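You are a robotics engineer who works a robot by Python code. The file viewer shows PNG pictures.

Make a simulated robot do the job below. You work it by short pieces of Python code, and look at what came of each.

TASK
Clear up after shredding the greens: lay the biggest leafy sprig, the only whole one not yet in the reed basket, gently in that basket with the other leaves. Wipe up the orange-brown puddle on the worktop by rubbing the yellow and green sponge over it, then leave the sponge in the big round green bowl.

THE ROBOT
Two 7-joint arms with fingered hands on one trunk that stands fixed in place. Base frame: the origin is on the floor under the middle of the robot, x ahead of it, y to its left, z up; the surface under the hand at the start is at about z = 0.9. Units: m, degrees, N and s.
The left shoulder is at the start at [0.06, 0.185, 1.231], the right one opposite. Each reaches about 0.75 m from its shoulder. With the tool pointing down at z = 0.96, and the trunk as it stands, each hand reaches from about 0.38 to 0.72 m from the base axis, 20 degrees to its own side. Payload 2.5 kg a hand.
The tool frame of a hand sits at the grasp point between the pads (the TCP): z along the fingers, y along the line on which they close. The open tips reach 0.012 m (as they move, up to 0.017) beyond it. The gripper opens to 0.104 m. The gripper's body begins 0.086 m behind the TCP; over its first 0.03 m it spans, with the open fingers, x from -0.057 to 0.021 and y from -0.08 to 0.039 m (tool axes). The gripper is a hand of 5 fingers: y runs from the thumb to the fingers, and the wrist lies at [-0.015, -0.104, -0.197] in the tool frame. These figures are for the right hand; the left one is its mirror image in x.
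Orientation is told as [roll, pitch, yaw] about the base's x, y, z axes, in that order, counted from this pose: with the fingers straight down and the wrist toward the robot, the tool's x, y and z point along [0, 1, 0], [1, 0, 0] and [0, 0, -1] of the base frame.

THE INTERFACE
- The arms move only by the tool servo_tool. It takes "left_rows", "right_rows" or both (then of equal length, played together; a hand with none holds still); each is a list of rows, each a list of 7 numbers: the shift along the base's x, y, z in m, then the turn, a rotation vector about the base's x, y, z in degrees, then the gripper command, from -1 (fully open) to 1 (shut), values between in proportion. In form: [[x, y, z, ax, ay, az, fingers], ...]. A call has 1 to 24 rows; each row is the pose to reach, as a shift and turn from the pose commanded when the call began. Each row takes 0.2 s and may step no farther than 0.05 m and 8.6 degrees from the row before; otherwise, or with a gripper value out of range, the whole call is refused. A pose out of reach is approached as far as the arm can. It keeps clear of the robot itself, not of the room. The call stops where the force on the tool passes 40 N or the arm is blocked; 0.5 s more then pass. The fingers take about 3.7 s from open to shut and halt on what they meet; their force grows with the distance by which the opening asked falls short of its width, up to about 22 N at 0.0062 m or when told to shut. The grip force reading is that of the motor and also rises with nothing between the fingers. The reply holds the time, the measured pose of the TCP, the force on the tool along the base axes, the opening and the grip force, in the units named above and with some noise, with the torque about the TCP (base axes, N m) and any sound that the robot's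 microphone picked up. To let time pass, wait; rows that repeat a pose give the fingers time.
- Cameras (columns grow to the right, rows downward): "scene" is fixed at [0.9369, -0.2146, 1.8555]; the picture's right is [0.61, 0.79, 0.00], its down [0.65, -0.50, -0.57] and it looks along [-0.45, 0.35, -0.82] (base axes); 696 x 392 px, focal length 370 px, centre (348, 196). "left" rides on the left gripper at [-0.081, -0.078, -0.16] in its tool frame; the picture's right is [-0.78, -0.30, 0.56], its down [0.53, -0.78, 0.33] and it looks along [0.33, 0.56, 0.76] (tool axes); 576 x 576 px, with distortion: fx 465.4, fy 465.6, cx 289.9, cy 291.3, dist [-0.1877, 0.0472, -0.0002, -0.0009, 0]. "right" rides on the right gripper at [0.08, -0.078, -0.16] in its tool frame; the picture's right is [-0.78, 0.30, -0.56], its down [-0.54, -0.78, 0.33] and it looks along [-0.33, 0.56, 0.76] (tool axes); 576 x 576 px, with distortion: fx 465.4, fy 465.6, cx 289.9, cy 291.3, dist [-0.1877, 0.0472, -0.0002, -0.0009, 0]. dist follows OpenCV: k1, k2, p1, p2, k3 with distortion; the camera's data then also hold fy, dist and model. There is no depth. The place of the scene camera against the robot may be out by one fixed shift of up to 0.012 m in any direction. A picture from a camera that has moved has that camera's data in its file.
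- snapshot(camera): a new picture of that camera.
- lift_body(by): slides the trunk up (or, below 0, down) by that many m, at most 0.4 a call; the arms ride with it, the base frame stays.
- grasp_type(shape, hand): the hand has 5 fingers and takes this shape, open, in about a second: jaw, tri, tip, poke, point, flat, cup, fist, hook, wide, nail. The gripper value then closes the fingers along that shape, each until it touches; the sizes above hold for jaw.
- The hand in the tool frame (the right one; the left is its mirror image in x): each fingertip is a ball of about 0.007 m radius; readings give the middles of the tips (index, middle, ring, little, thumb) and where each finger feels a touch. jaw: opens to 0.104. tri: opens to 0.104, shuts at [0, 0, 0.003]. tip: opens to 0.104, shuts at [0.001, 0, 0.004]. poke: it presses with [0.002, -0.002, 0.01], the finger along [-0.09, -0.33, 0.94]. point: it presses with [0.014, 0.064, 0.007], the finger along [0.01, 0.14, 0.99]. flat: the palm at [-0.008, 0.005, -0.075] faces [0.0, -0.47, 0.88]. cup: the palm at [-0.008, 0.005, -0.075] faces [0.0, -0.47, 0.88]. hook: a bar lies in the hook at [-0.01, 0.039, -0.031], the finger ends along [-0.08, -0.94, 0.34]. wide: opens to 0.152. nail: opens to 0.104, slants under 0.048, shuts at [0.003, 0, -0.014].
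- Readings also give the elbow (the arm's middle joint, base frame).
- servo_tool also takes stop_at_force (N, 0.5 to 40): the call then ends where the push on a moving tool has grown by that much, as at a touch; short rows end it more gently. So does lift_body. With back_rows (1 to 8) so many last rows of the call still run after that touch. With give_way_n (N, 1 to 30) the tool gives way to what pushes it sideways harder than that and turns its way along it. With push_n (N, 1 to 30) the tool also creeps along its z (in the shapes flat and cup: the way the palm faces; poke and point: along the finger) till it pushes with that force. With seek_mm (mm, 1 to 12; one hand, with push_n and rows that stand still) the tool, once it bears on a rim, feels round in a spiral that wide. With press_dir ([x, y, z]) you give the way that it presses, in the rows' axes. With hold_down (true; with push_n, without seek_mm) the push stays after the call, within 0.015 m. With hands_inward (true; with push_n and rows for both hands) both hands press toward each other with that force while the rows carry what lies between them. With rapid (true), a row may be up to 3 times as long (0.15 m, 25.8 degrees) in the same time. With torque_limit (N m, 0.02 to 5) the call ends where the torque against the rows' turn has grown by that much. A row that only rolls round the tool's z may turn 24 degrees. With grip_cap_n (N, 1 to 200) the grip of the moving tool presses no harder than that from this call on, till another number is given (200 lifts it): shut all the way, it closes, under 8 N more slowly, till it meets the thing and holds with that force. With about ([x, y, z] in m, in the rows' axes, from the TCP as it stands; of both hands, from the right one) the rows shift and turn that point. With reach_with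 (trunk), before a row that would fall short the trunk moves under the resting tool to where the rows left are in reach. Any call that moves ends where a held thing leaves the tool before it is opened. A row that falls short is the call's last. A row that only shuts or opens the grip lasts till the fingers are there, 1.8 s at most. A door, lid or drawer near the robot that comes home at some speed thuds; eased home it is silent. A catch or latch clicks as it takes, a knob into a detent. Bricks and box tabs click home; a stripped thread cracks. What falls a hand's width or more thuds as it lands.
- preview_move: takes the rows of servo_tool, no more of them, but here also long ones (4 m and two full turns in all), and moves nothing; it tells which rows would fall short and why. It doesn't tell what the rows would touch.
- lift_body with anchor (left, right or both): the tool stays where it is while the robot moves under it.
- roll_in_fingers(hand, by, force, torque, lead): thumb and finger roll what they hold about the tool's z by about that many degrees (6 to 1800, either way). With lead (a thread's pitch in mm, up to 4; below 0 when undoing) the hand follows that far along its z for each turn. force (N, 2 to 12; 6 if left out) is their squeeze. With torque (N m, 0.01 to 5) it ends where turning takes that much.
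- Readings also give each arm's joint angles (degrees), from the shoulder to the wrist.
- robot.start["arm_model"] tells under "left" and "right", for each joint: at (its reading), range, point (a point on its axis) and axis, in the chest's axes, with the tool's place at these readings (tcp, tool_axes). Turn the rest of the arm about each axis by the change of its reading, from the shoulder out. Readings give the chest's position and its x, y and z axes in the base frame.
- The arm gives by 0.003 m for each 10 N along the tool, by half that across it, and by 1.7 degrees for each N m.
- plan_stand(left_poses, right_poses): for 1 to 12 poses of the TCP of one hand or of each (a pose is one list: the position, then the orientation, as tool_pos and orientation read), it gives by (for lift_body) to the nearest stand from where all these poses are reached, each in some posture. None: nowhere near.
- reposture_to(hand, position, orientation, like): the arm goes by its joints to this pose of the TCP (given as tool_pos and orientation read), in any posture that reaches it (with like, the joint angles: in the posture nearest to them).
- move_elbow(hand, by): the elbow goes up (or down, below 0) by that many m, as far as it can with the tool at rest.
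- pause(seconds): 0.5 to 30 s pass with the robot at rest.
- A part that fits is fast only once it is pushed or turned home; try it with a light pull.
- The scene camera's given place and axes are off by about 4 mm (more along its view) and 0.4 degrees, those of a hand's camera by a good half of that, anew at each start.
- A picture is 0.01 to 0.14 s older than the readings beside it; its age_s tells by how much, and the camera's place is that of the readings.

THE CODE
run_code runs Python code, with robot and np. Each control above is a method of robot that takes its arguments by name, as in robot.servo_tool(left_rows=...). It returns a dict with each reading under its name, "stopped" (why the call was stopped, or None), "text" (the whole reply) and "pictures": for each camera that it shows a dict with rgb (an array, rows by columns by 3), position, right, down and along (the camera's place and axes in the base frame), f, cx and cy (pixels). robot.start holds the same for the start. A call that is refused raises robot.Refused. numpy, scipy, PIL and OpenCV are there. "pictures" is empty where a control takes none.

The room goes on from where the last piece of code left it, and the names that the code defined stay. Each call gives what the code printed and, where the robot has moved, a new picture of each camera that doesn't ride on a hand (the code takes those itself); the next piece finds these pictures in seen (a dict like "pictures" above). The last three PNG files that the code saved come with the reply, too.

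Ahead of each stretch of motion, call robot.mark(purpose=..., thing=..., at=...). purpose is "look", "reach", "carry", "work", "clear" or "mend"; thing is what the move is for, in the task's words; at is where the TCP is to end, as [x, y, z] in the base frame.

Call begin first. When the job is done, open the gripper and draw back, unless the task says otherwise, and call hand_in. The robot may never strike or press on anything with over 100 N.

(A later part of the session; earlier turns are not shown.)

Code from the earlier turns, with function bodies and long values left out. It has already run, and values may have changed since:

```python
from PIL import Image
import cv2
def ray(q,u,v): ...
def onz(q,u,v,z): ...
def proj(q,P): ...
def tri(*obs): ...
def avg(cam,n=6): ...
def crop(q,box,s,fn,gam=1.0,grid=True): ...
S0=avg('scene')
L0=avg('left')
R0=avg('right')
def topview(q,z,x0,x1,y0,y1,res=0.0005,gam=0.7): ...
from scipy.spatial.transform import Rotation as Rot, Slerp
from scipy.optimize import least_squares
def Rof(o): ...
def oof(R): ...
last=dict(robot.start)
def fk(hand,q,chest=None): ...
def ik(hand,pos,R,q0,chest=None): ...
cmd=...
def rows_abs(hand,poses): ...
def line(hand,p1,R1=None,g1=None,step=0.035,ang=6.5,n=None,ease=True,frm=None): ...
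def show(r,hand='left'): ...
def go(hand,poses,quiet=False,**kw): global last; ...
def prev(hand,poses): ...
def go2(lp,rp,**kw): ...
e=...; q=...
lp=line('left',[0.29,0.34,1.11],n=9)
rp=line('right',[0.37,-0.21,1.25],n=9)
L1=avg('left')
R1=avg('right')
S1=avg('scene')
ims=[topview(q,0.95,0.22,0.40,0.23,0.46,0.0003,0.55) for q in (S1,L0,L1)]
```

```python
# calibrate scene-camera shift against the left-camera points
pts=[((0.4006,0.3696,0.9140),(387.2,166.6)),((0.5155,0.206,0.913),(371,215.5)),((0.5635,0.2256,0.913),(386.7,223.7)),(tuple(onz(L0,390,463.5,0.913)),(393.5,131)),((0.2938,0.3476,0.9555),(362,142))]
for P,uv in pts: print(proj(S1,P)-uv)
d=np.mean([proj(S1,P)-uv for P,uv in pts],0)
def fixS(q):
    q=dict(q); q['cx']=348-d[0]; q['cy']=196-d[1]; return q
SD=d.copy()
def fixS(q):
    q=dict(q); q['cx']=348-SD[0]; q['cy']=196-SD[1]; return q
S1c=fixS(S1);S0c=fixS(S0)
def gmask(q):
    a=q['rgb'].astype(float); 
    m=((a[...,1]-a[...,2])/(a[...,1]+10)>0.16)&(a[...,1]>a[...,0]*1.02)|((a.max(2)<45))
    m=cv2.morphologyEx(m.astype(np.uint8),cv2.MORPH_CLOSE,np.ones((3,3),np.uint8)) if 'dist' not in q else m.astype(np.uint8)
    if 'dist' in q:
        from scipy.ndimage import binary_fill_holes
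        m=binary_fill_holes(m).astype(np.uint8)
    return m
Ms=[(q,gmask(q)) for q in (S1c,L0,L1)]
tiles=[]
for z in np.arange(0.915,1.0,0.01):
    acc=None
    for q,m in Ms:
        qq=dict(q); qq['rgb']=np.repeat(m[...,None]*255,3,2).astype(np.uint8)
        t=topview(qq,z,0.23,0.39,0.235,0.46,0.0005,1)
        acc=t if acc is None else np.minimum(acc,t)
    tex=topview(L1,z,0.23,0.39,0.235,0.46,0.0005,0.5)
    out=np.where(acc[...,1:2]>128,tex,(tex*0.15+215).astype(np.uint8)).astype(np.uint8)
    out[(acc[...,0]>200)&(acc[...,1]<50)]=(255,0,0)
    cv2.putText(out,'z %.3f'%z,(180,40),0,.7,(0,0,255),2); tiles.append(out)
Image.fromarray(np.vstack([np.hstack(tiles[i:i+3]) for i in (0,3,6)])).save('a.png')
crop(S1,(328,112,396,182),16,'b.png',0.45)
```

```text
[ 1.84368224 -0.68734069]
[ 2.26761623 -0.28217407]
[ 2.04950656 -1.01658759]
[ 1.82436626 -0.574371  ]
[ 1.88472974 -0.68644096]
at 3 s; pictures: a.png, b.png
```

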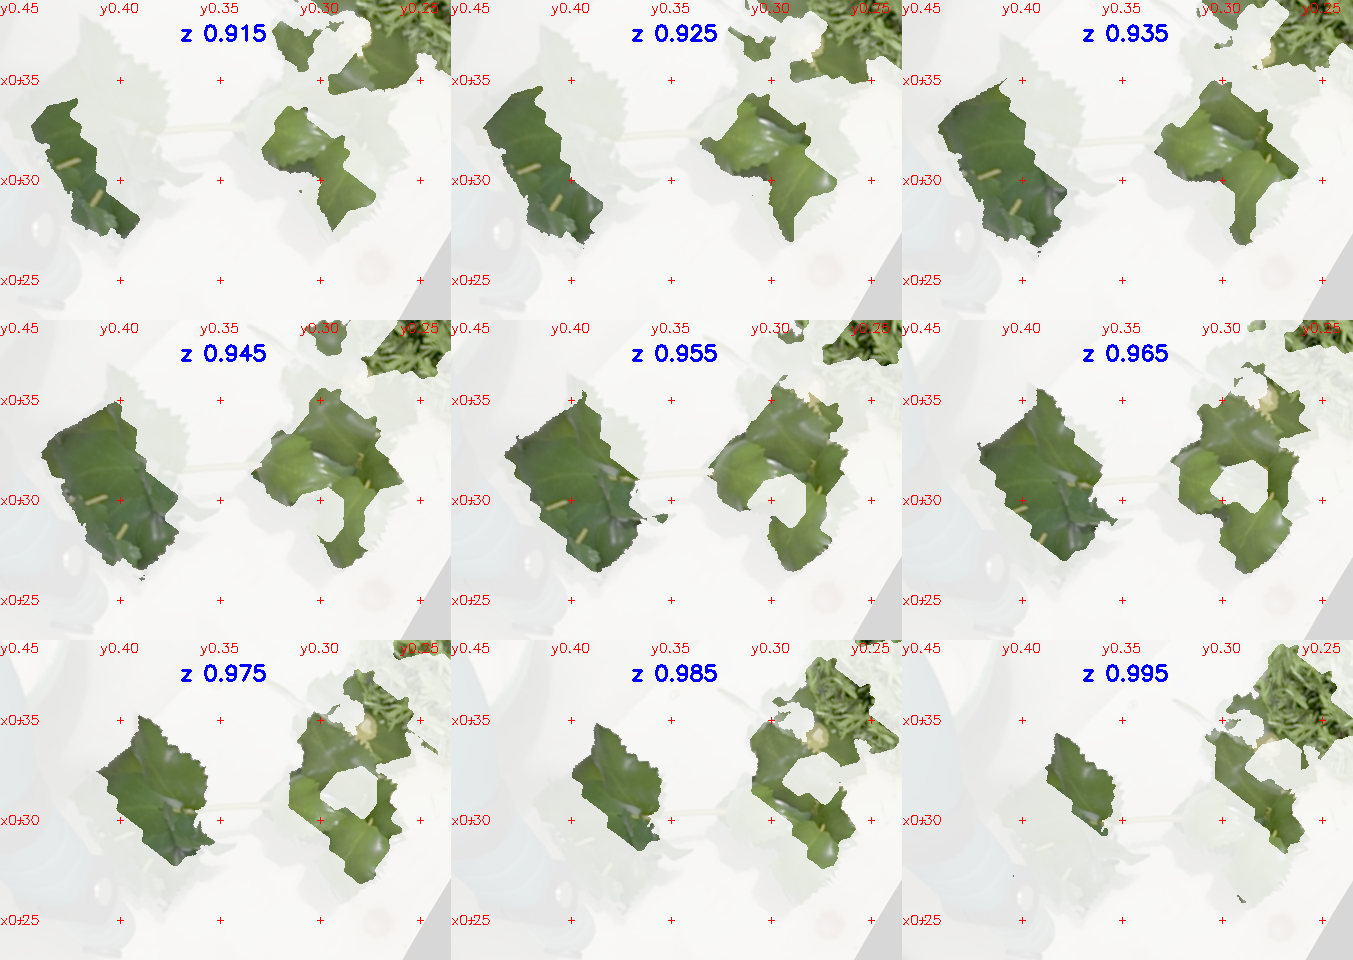

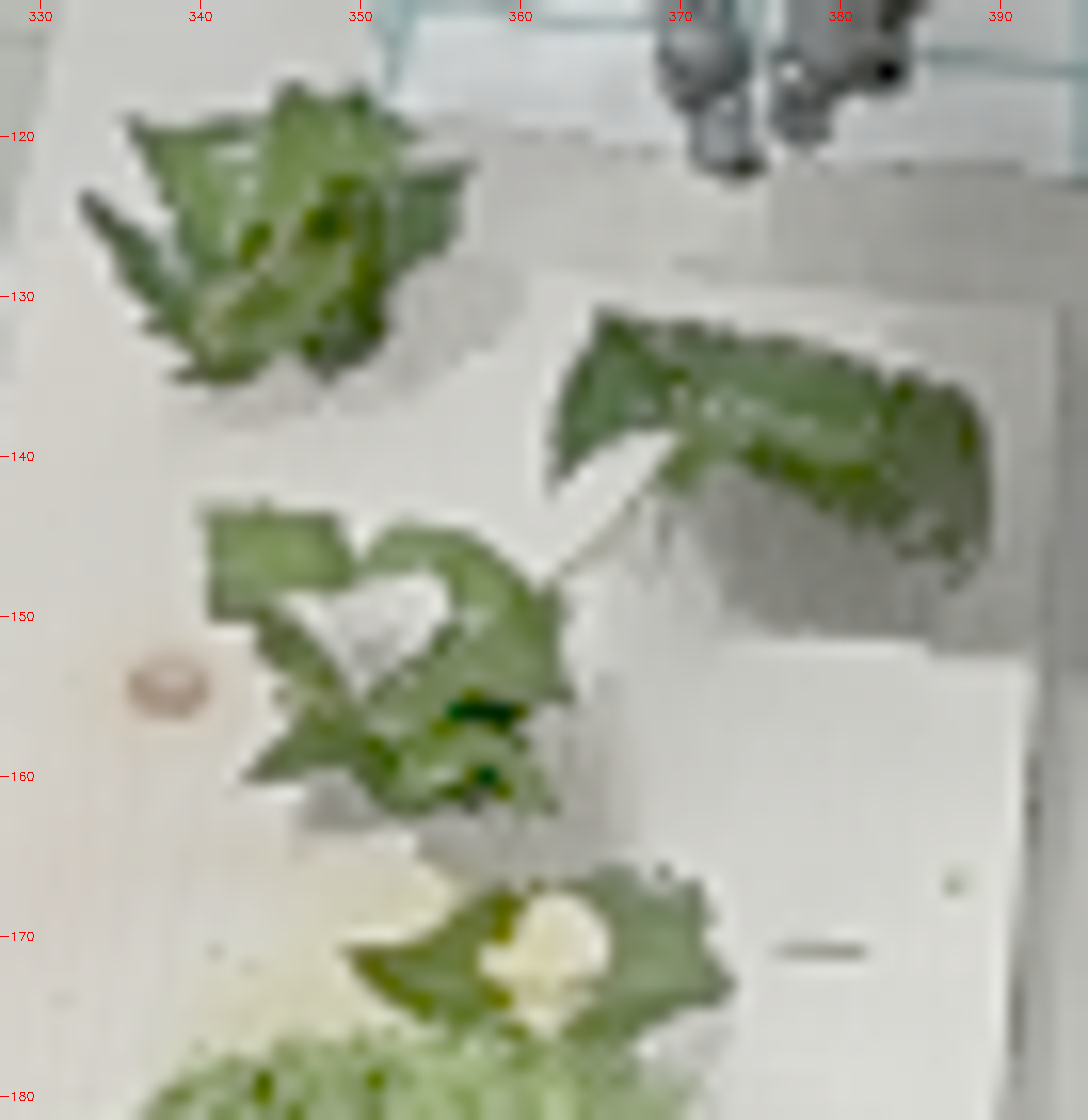

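```python
def warp(q,z,x0,x1,y0,y1,res):
    xs=np.arange(x1,x0,-res); ys=np.arange(y1,y0,-res)
    X,Y=np.meshgrid(xs,ys,indexing='ij')
    uv=proj(q,np.stack([X.ravel(),Y.ravel(),np.full(X.size,z)],1)).reshape(*X.shape,2).astype(np.float32)
    return cv2.remap(q['rgb'],uv[...,0],uv[...,1],cv2.INTER_LINEAR).astype(np.float32)
bx=(0.42,0.92,-0.30,0.22)
Image.fromarray(topview(S1c,0.955,*bx,0.0005,0.6)).save('a.png')
Image.fromarray(topview(R0,0.955,*bx,0.0005,0.6)).save('b.png')
Image.fromarray(topview(R1,0.955,*bx,0.0005,0.6)).save('c.png')
print(prev('left',line('left',[0.307,0.337,0.94])))
```

```text
every row is in reach
left fingertips at the last pose, as now bent (base frame): [[0.364, 0.33, 0.938], [0.365, 0.347, 0.937], [0.366, 0.364, 0.941], [0.363, 0.379, 0.96], [0.247, 0.336, 0.938]]
at 3 s; pictures: scene, a.png, b.png, c.png
```

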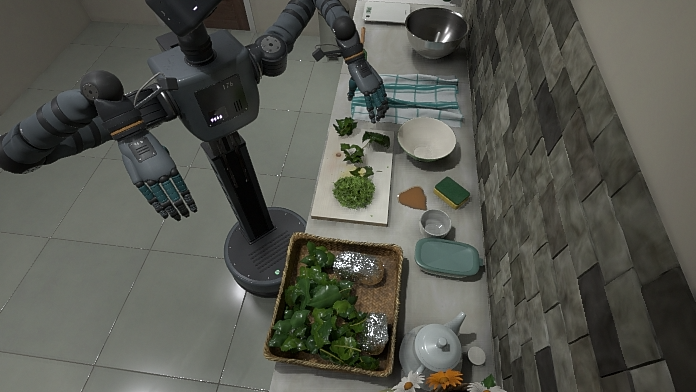

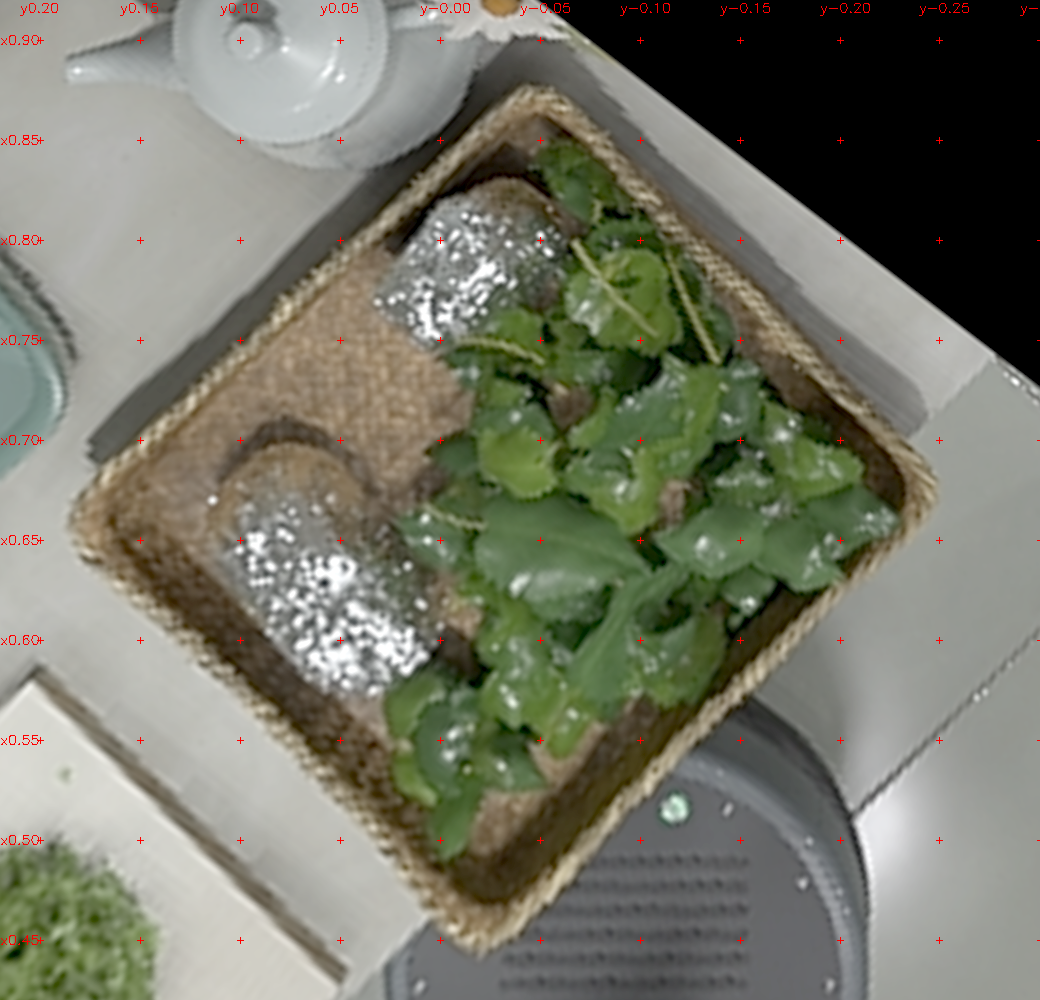

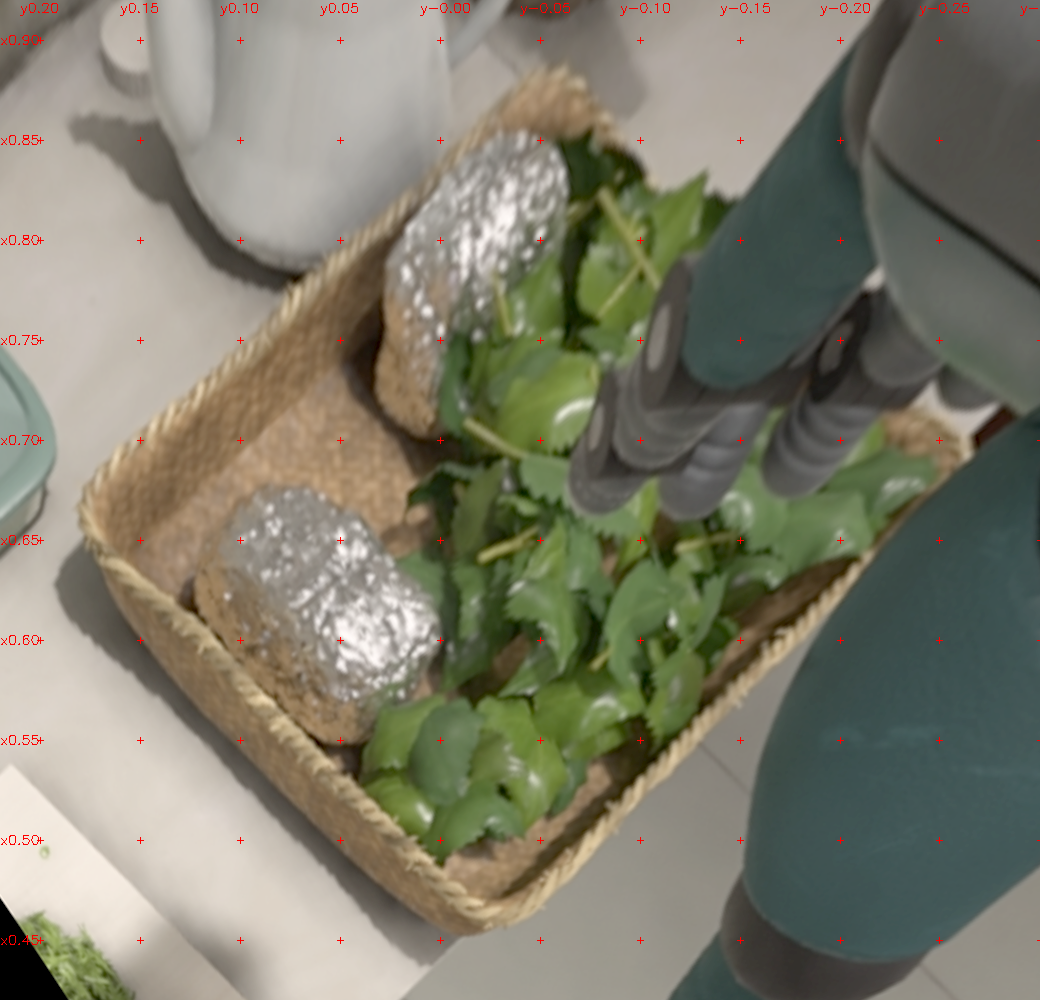

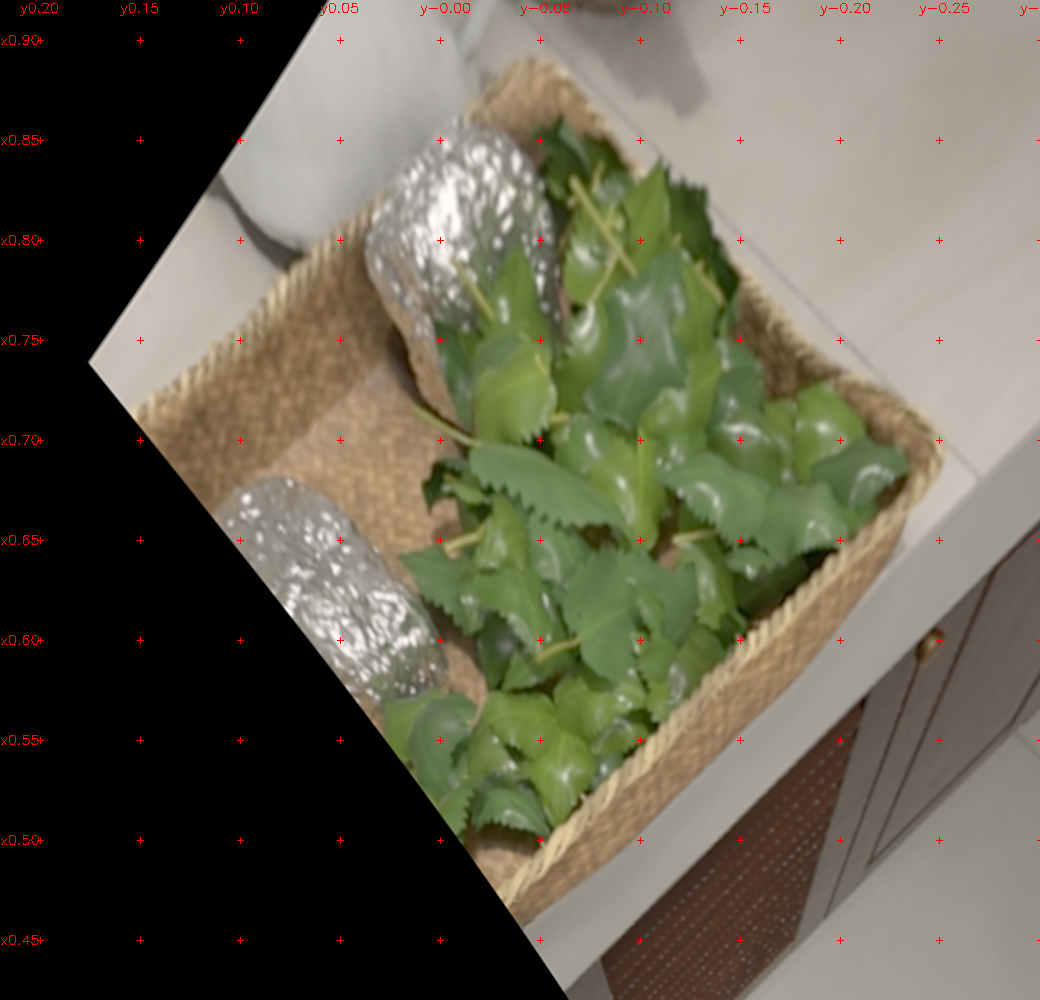

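```python
robot.mark(purpose='reach',thing='biggest leafy sprig',at=[0.307,0.338,0.94])
r=robot.grasp_type(shape='wide',hand='left'); show(r)
r=go('left',line('left',[0.307,0.338,1.0],g1=-0.75,n=6))
L2=avg('left');S2=fixS(avg('scene'))
crop(L2,(0,0,576,576),2,'a.png',0.6)
crop(S2,(315,85,415,195),10,'b.png',0.6)
```

```text
stopped None t 3.7 {'tool_pos': [0.2897, 0.3392, 1.111], 'orientation': [-0.1, 0.0, 0.1], 'ft_force': [0.3, -0.3, 0.4], 'torque': [0.01, 0.04, -0.02], 'gripper_width': 0.1492, 'grip_force': 0.1, 'shape': 'wide', 'fingertips': [[-0.0056, 0.0814, -0.013], [0.0106, 0.0815, -0.0114], [0.0274, 0.0807, -0.0145], [0.0453, 0.0748, -0.0333], [0.0002, -0.0833, -0.0141]], 'joint angles': [70.2, 123.4, -55.6, 138.6, 97.0, -58.5, 22.7], 'elbow': [-0.0637, 0.4196, 1.2873]} chest [0.0015, 0.0018, 1.2297]
stopped None t 5.4 {'tool_pos': [0.3061, 0.3363, 1.0002], 'orientation': [-0.1, 0.1, 0.1], 'ft_force': [0.5, 1.2, -0.2], 'torque': [0.04, 0.0, 0.02], 'gripper_width': 0.1336, 'grip_force': 0.1, 'shape': 'wide', 'fingertips': [[-0.0057, 0.0706, -0.005], [0.0104, 0.0732, -0.0068], [0.0263, 0.0736, -0.0095], [0.0436, 0.0706, -0.0302], [0.0006, -0.0706, -0.0056]], 'joint angles': [62.1, 115.8, -79.4, 139.4, 62.8, -39.6, 39.5], 'elbow': [-0.0244, 0.4377, 1.2771], "joints allow a turn about the tool's z of": [10.0, -10.0]} chest [0.0018, 0.002, 1.2297]
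at 5 s; pictures: scene, a.png, b.png
```

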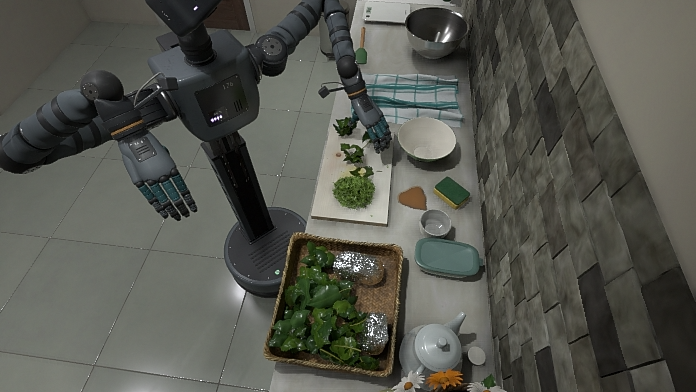

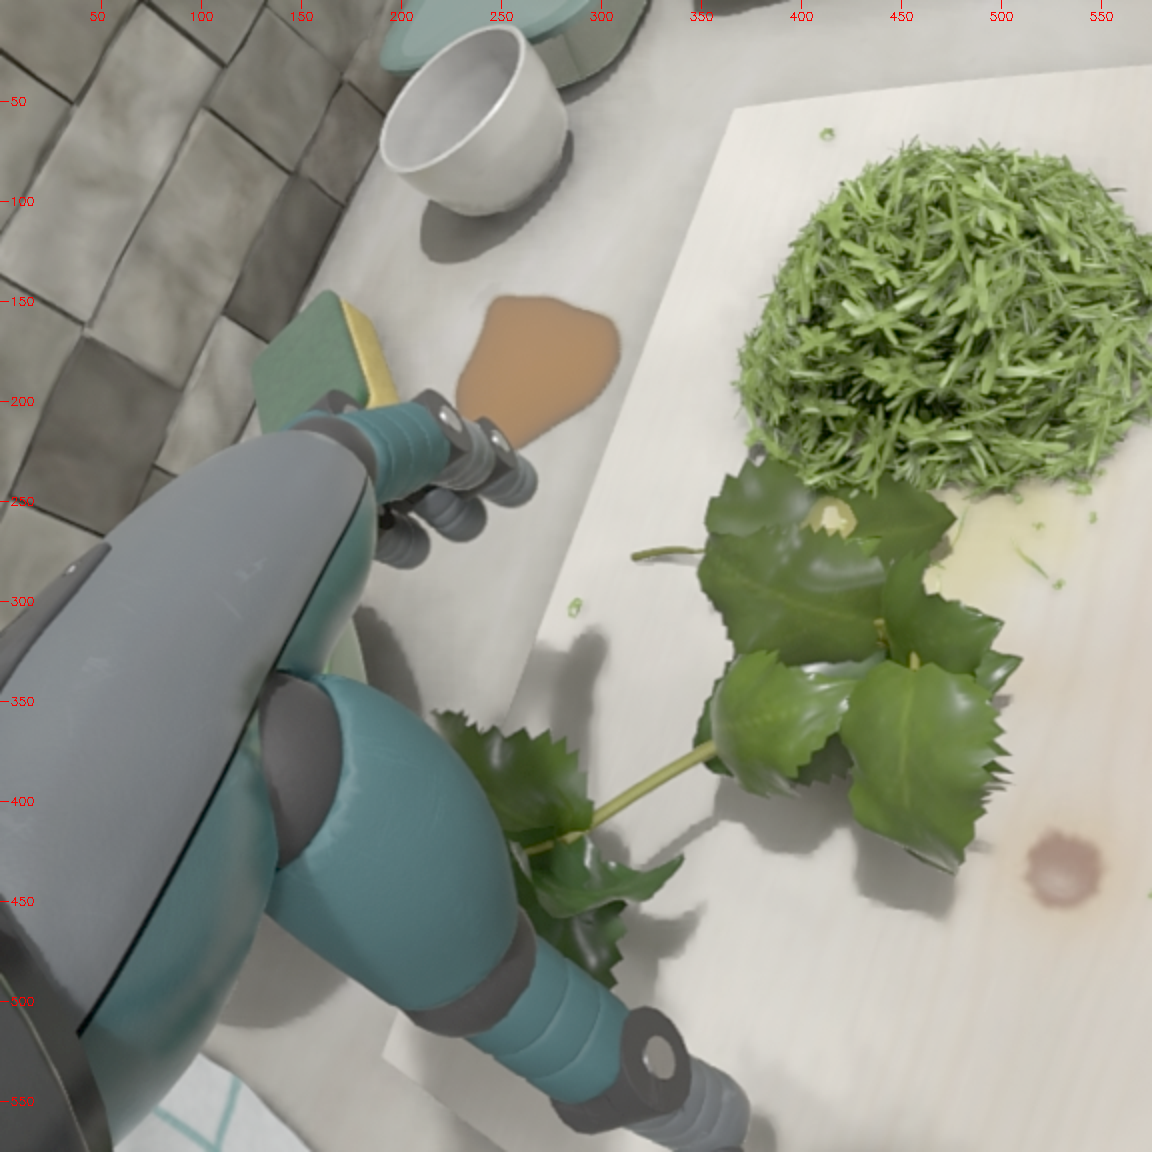

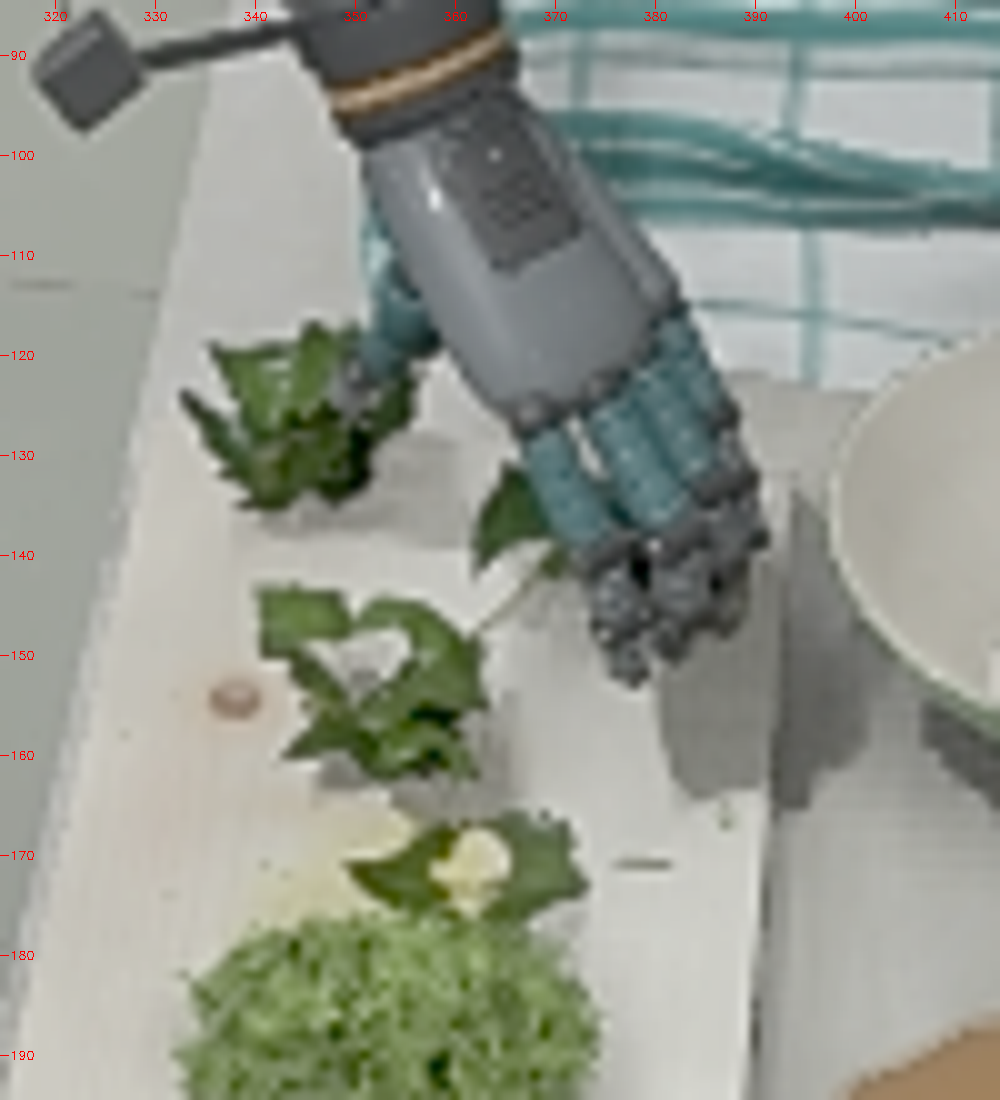

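```python
for nm,a,b,c in [('B tip',(428,362),(315,369),(215,355)),('B small tip',(497,396),(409.5,418.5),(341,427)),('stemC',(504,368.5),(420,380.5),(357,374)),('C near tip',(563.5,395.5),(504,422.5),(476,436)),('C petiole',(557.5,348.5),(493,353),(457,330)),('speck',(442.5,330.5),(353.5,325.7),(287,303))]:
    print(nm,tri((L0,*a),(L1,*b),(L2,*c)))
print('C tipR',tri((L1,523,342),(L2,501,310.5)),tri((L1,526,350),(L2,511,328.5)))
r=go('left',line('left',[0.308,0.339,0.942],g1=-0.62,n=6,ease=False),stop_at_force=3)
L3=avg('left');S3=fixS(avg('scene'))
crop(L3,(0,0,576,576),2,'a.png',0.6)
crop(S3,(315,85,415,195),10,'b.png',0.6)
```

```text
B tip (array([0.3518, 0.3895, 0.9835]), [0.0005, 0.0011, 0.0006])
B small tip (array([0.294 , 0.3474, 0.9558]), [0.0001, 0.0006, 0.0005])
stemC (array([0.3135, 0.3281, 0.9589]), [0.0009, 0.0007, 0.0002])
C near tip (array([0.2631, 0.2916, 0.9519]), [0.0008, 0.0009, 0.0003])
C petiole (array([0.2998, 0.2744, 0.9773]), [0.0008, 0.0011, 0.0003])
speck (array([0.3997, 0.369 , 0.9182]), [0.0004, 0.0009, 0.0005])
C tipR (array([0.2881, 0.2558, 1.0029]), [0.0004, 0.0004]) (array([0.295 , 0.256 , 0.9588]), [0.0007, 0.0007])
stopped None t 8.2 {'tool_pos': [0.3075, 0.3382, 0.942], 'orientation': [-0.1, 0.0, 0.1], 'ft_force': [0.4, 0.0, 0.4], 'torque': [0.05, -0.02, -0.04], 'gripper_width': 0.1248, 'grip_force': 0.0, 'shape': 'wide', 'fingertips': [[-0.0063, 0.0638, -0.0022], [0.0107, 0.0671, -0.002], [0.0274, 0.0705, -0.0054], [0.0431, 0.0641, -0.025], [-0.0005, -0.0578, 0.0003]], 'touch': [None, None, None, [0.0438, 0.0367, -0.0464], None], 'joint angles': [61.7, 109.5, -93.4, 135.4, 41.4, -33.5, 52.6], 'elbow': [-0.0038, 0.4472, 1.2609], "joints allow a turn about the tool's z of": [10.0, -120.0]} chest [0.0019, 0.002, 1.2297]
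at 8 s; pictures: scene, a.png, b.png
```

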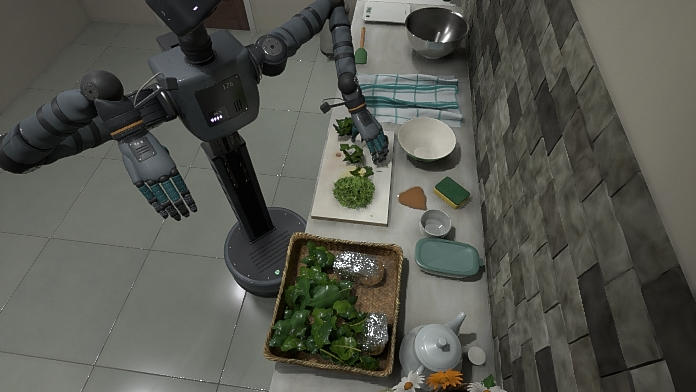

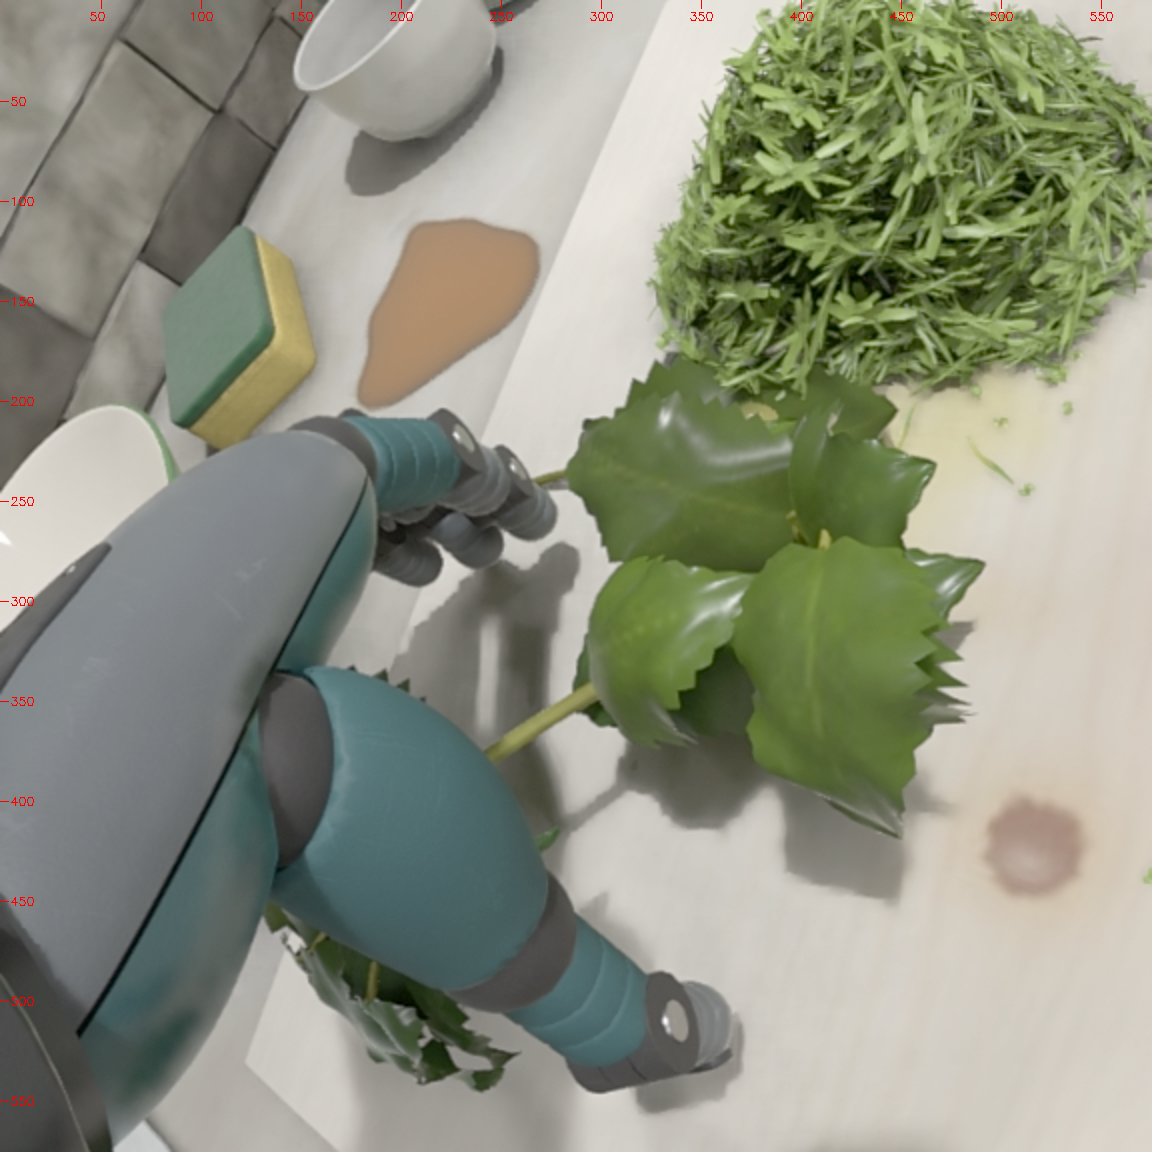

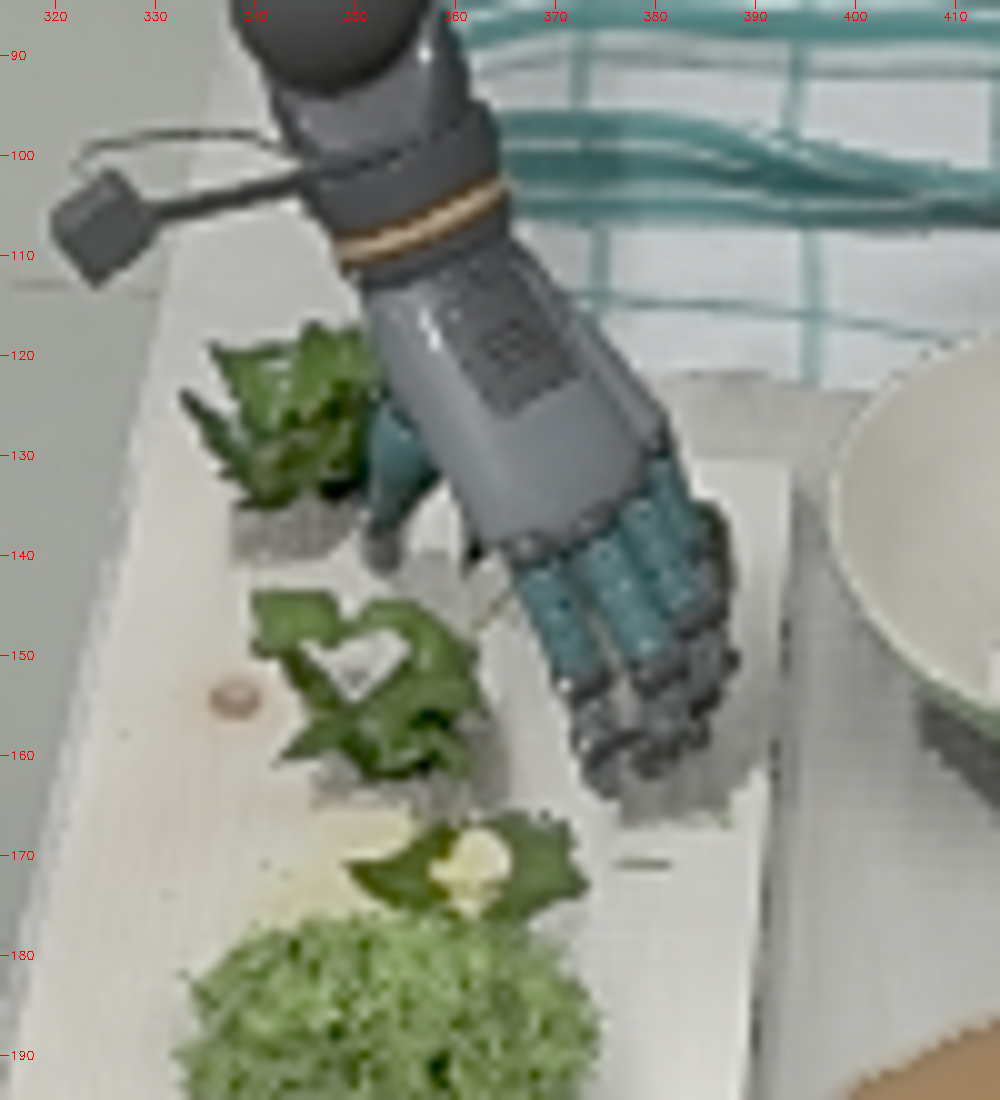

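```python
def grip(hand,g,n=1,**kw):
    p,R,_=cmd[hand]; return go(hand,[(p,R,g)]*n,**kw)
r=grip('left',0.1,1,grip_cap_n=5)
L4=avg('left',3);S4=fixS(avg('scene',3))
crop(L4,(0,0,576,576),2,'a.png',0.6)
crop(S4,(315,85,415,195),10,'b.png',0.6)
```

```text
stopped None t 10.2 {'tool_pos': [0.3073, 0.3382, 0.9418], 'orientation': [-0.1, 0.0, 0.1], 'ft_force': [0.9, 0.1, -0.4], 'mean force': [-0.03, 0.01, 0.18], 'torque': [-0.05, 0.0, 0.02], 'gripper_width': 0.0687, 'grip_force': 0.0, 'shape': 'wide', 'fingertips': [[-0.0061, 0.0402, 0.0039], [0.0107, 0.0405, 0.0038], [0.0269, 0.043, -0.0002], [0.0433, 0.0467, -0.0125], [-0.0005, -0.0413, 0.0035]], 'joint angles': [61.6, 109.5, -93.4, 135.3, 41.5, -33.3, 52.4], 'elbow': [-0.0038, 0.4472, 1.2609], "joints allow a turn about the tool's z of": [10.0, -120.0]} chest [0.0018, 0.0019, 1.2297]
at 10 s; pictures: scene, a.png, b.png
```

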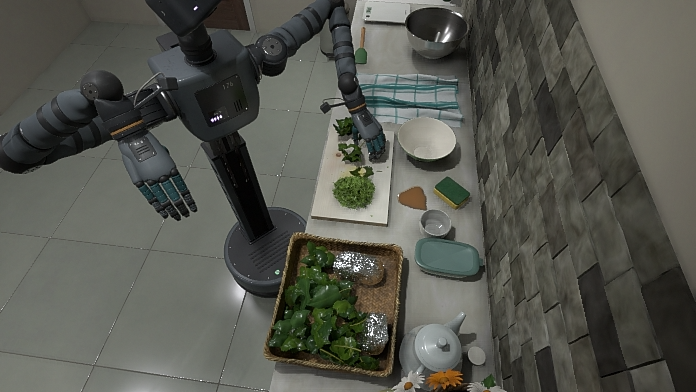

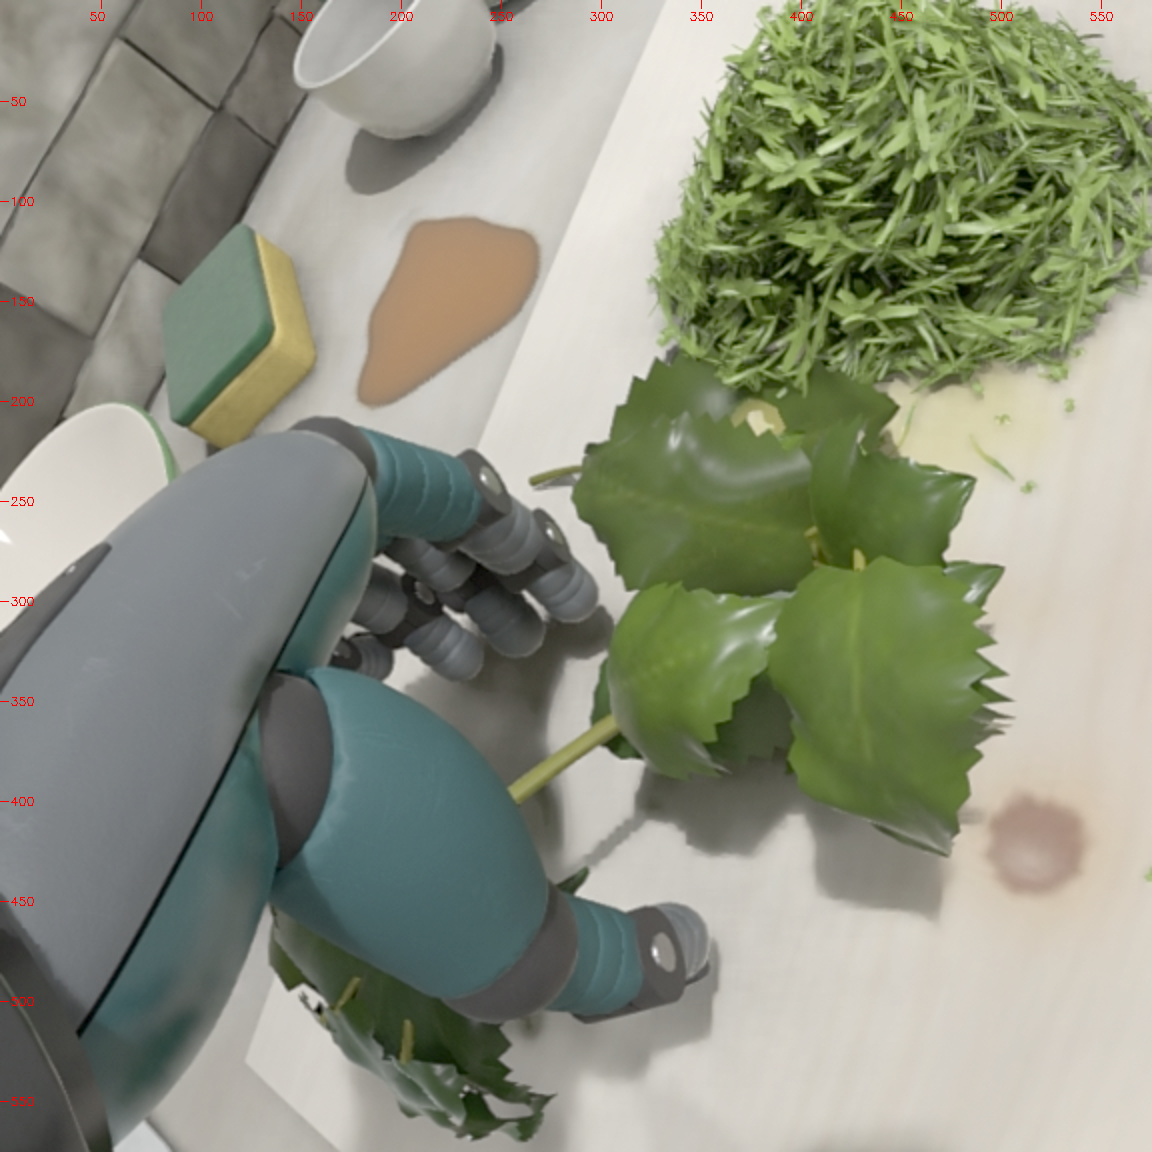

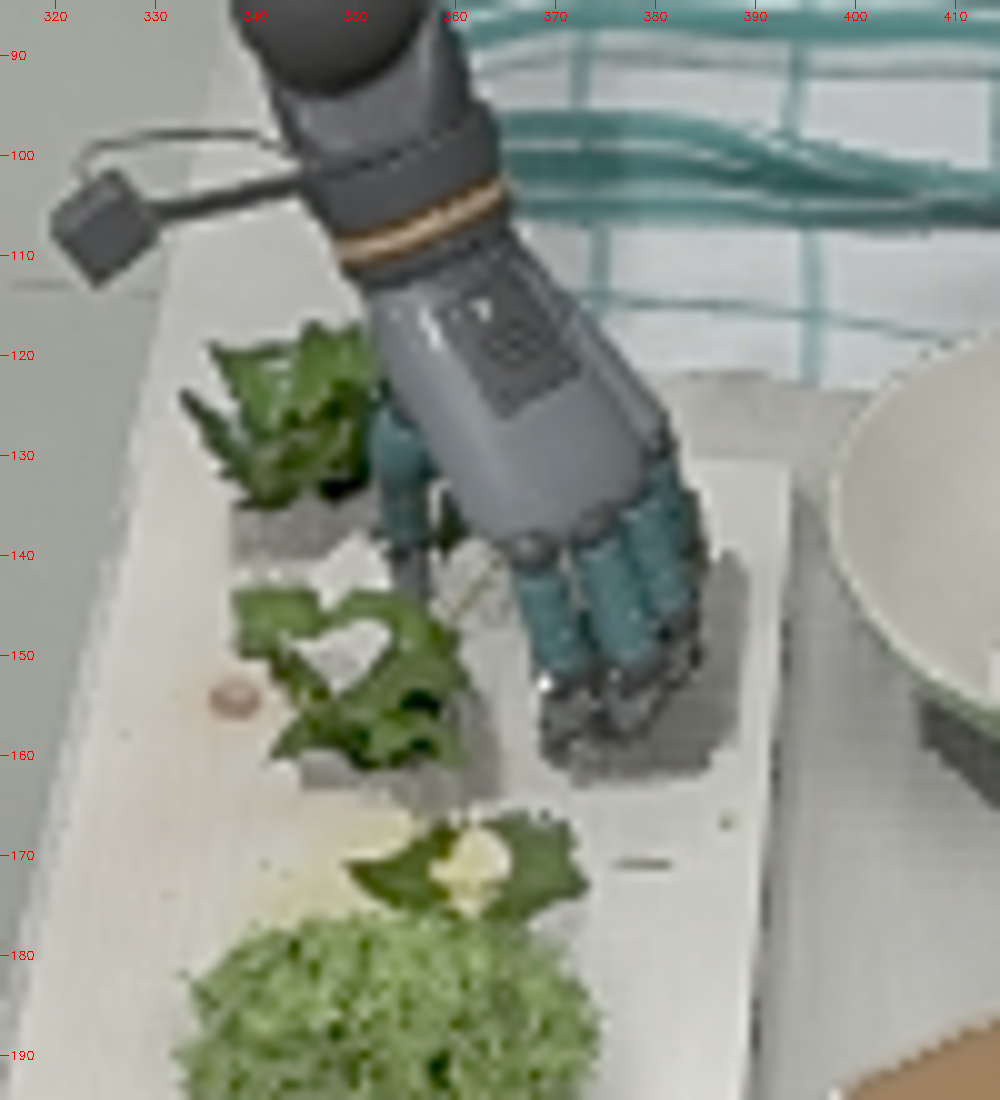

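```python
feat={'Cpet':((0.2998,0.2744,0.9773),(412,268),(429.5,278)),'Cnear':((0.2631,0.2916,0.9519),(451,418),(474,427)),'stemC':((0.3135,0.3281,0.9589),(297,346),(307,363)),'CtipR':((0.295,0.256,0.9588),(492,281),(501.5,283)),'CtipR2':((0.2881,0.2558,1.0029),(467,231),(487.5,238.5)),'Bsmall':((0.294,0.3474,0.9558),(279,413.5),(294,433.5)),'Bstem2':((0.2765,0.3907,0.9695),(186,498),(203,529))}
c0=np.array([0.307,0.345,0.95])
def T3(v,P): return Rot.from_rotvec([0,0,v[2]]).apply(np.array(P)-c0)+c0+[v[0],v[1],0]
for q,i in ((L3,1),(L4,2)):
    s=least_squares(lambda v:np.concatenate([proj(q,T3(v,f[0]))-f[i] for f in feat.values()]),np.zeros(3),loss='soft_l1')
    print(s.x[:2],np.degrees(s.x[2]),s.fun.round(1))
v=s.x
sB=tri((L1,378.5,406),(L2,296,410))
print(sB)
print('stem',T3(v,(0.3135,0.3281,0.9589)),T3(v,(0.308,0.3598,0.9705)),'Btip',T3(v,(0.3518,0.3895,0.9835)))
# stem as a line: intersect planes from several views
def plane(q,a,b):
    o,d1=ray(q,*a);_,d2=ray(q,*b);n=np.cross(d1,d2);n/=np.linalg.norm(n);return n,n@o
pl=[plane(L0,(476.5,387),(504,368.5)),plane(L1,(378.5,406),(420,380.5)),plane(L2,(296,410),(357,374)),plane(S1c,(367.5,143),(362,148))]
for y in (0.33,0.34,0.35,0.36):
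    A=np.array([[n[0],n[2]] for n,d in pl]);b=np.array([d-n[1]*y for n,d in pl]);x=np.linalg.lstsq(A,b,rcond=None)[0];print(y,x,(A@x-b).round(4))
crop(L4,(200,230,420,500),5,'a.png',0.5)
crop(L2,(240,310,420,490),6,'b.png',0.5)
```

```text
[-0.00212472 -0.00132964] 0.9013915251905631 [ 4.8  7.1 -2.9  2.5  0.4 -2.2 -1.9 -5.5  0.9 -1.5 -0.4  0.1 -1.   0.9]
[-0.01231922 -0.00351489] 5.442356473466845 [ 1.3  3.2 -2.4  1.1  1.  -2.3  1.3 -5.9 -0.5 -9.2 -0.8  0.6 -1.7  1. ]
(array([0.3071, 0.3594, 0.972 ]), [0.0001, 0.0001])
stem [0.30275435 0.32527779 0.9589    ] [0.29427258 0.35631324 0.9705    ] Btip [0.33505826 0.39003354 0.9835    ]
0.33 [0.31468707 0.95491625] [ 0.0005 -0.0006  0.0002 -0.    ]
0.34 [0.31354477 0.95682964] [ 0.0003 -0.0006  0.0003  0.    ]
0.35 [0.31240246 0.95874302] [ 0.0001 -0.0006  0.0005  0.    ]
0.36 [0.31126015 0.9606564 ] [-0.0001 -0.0006  0.0006  0.0001]
at 10 s; pictures: a.png, b.png
```

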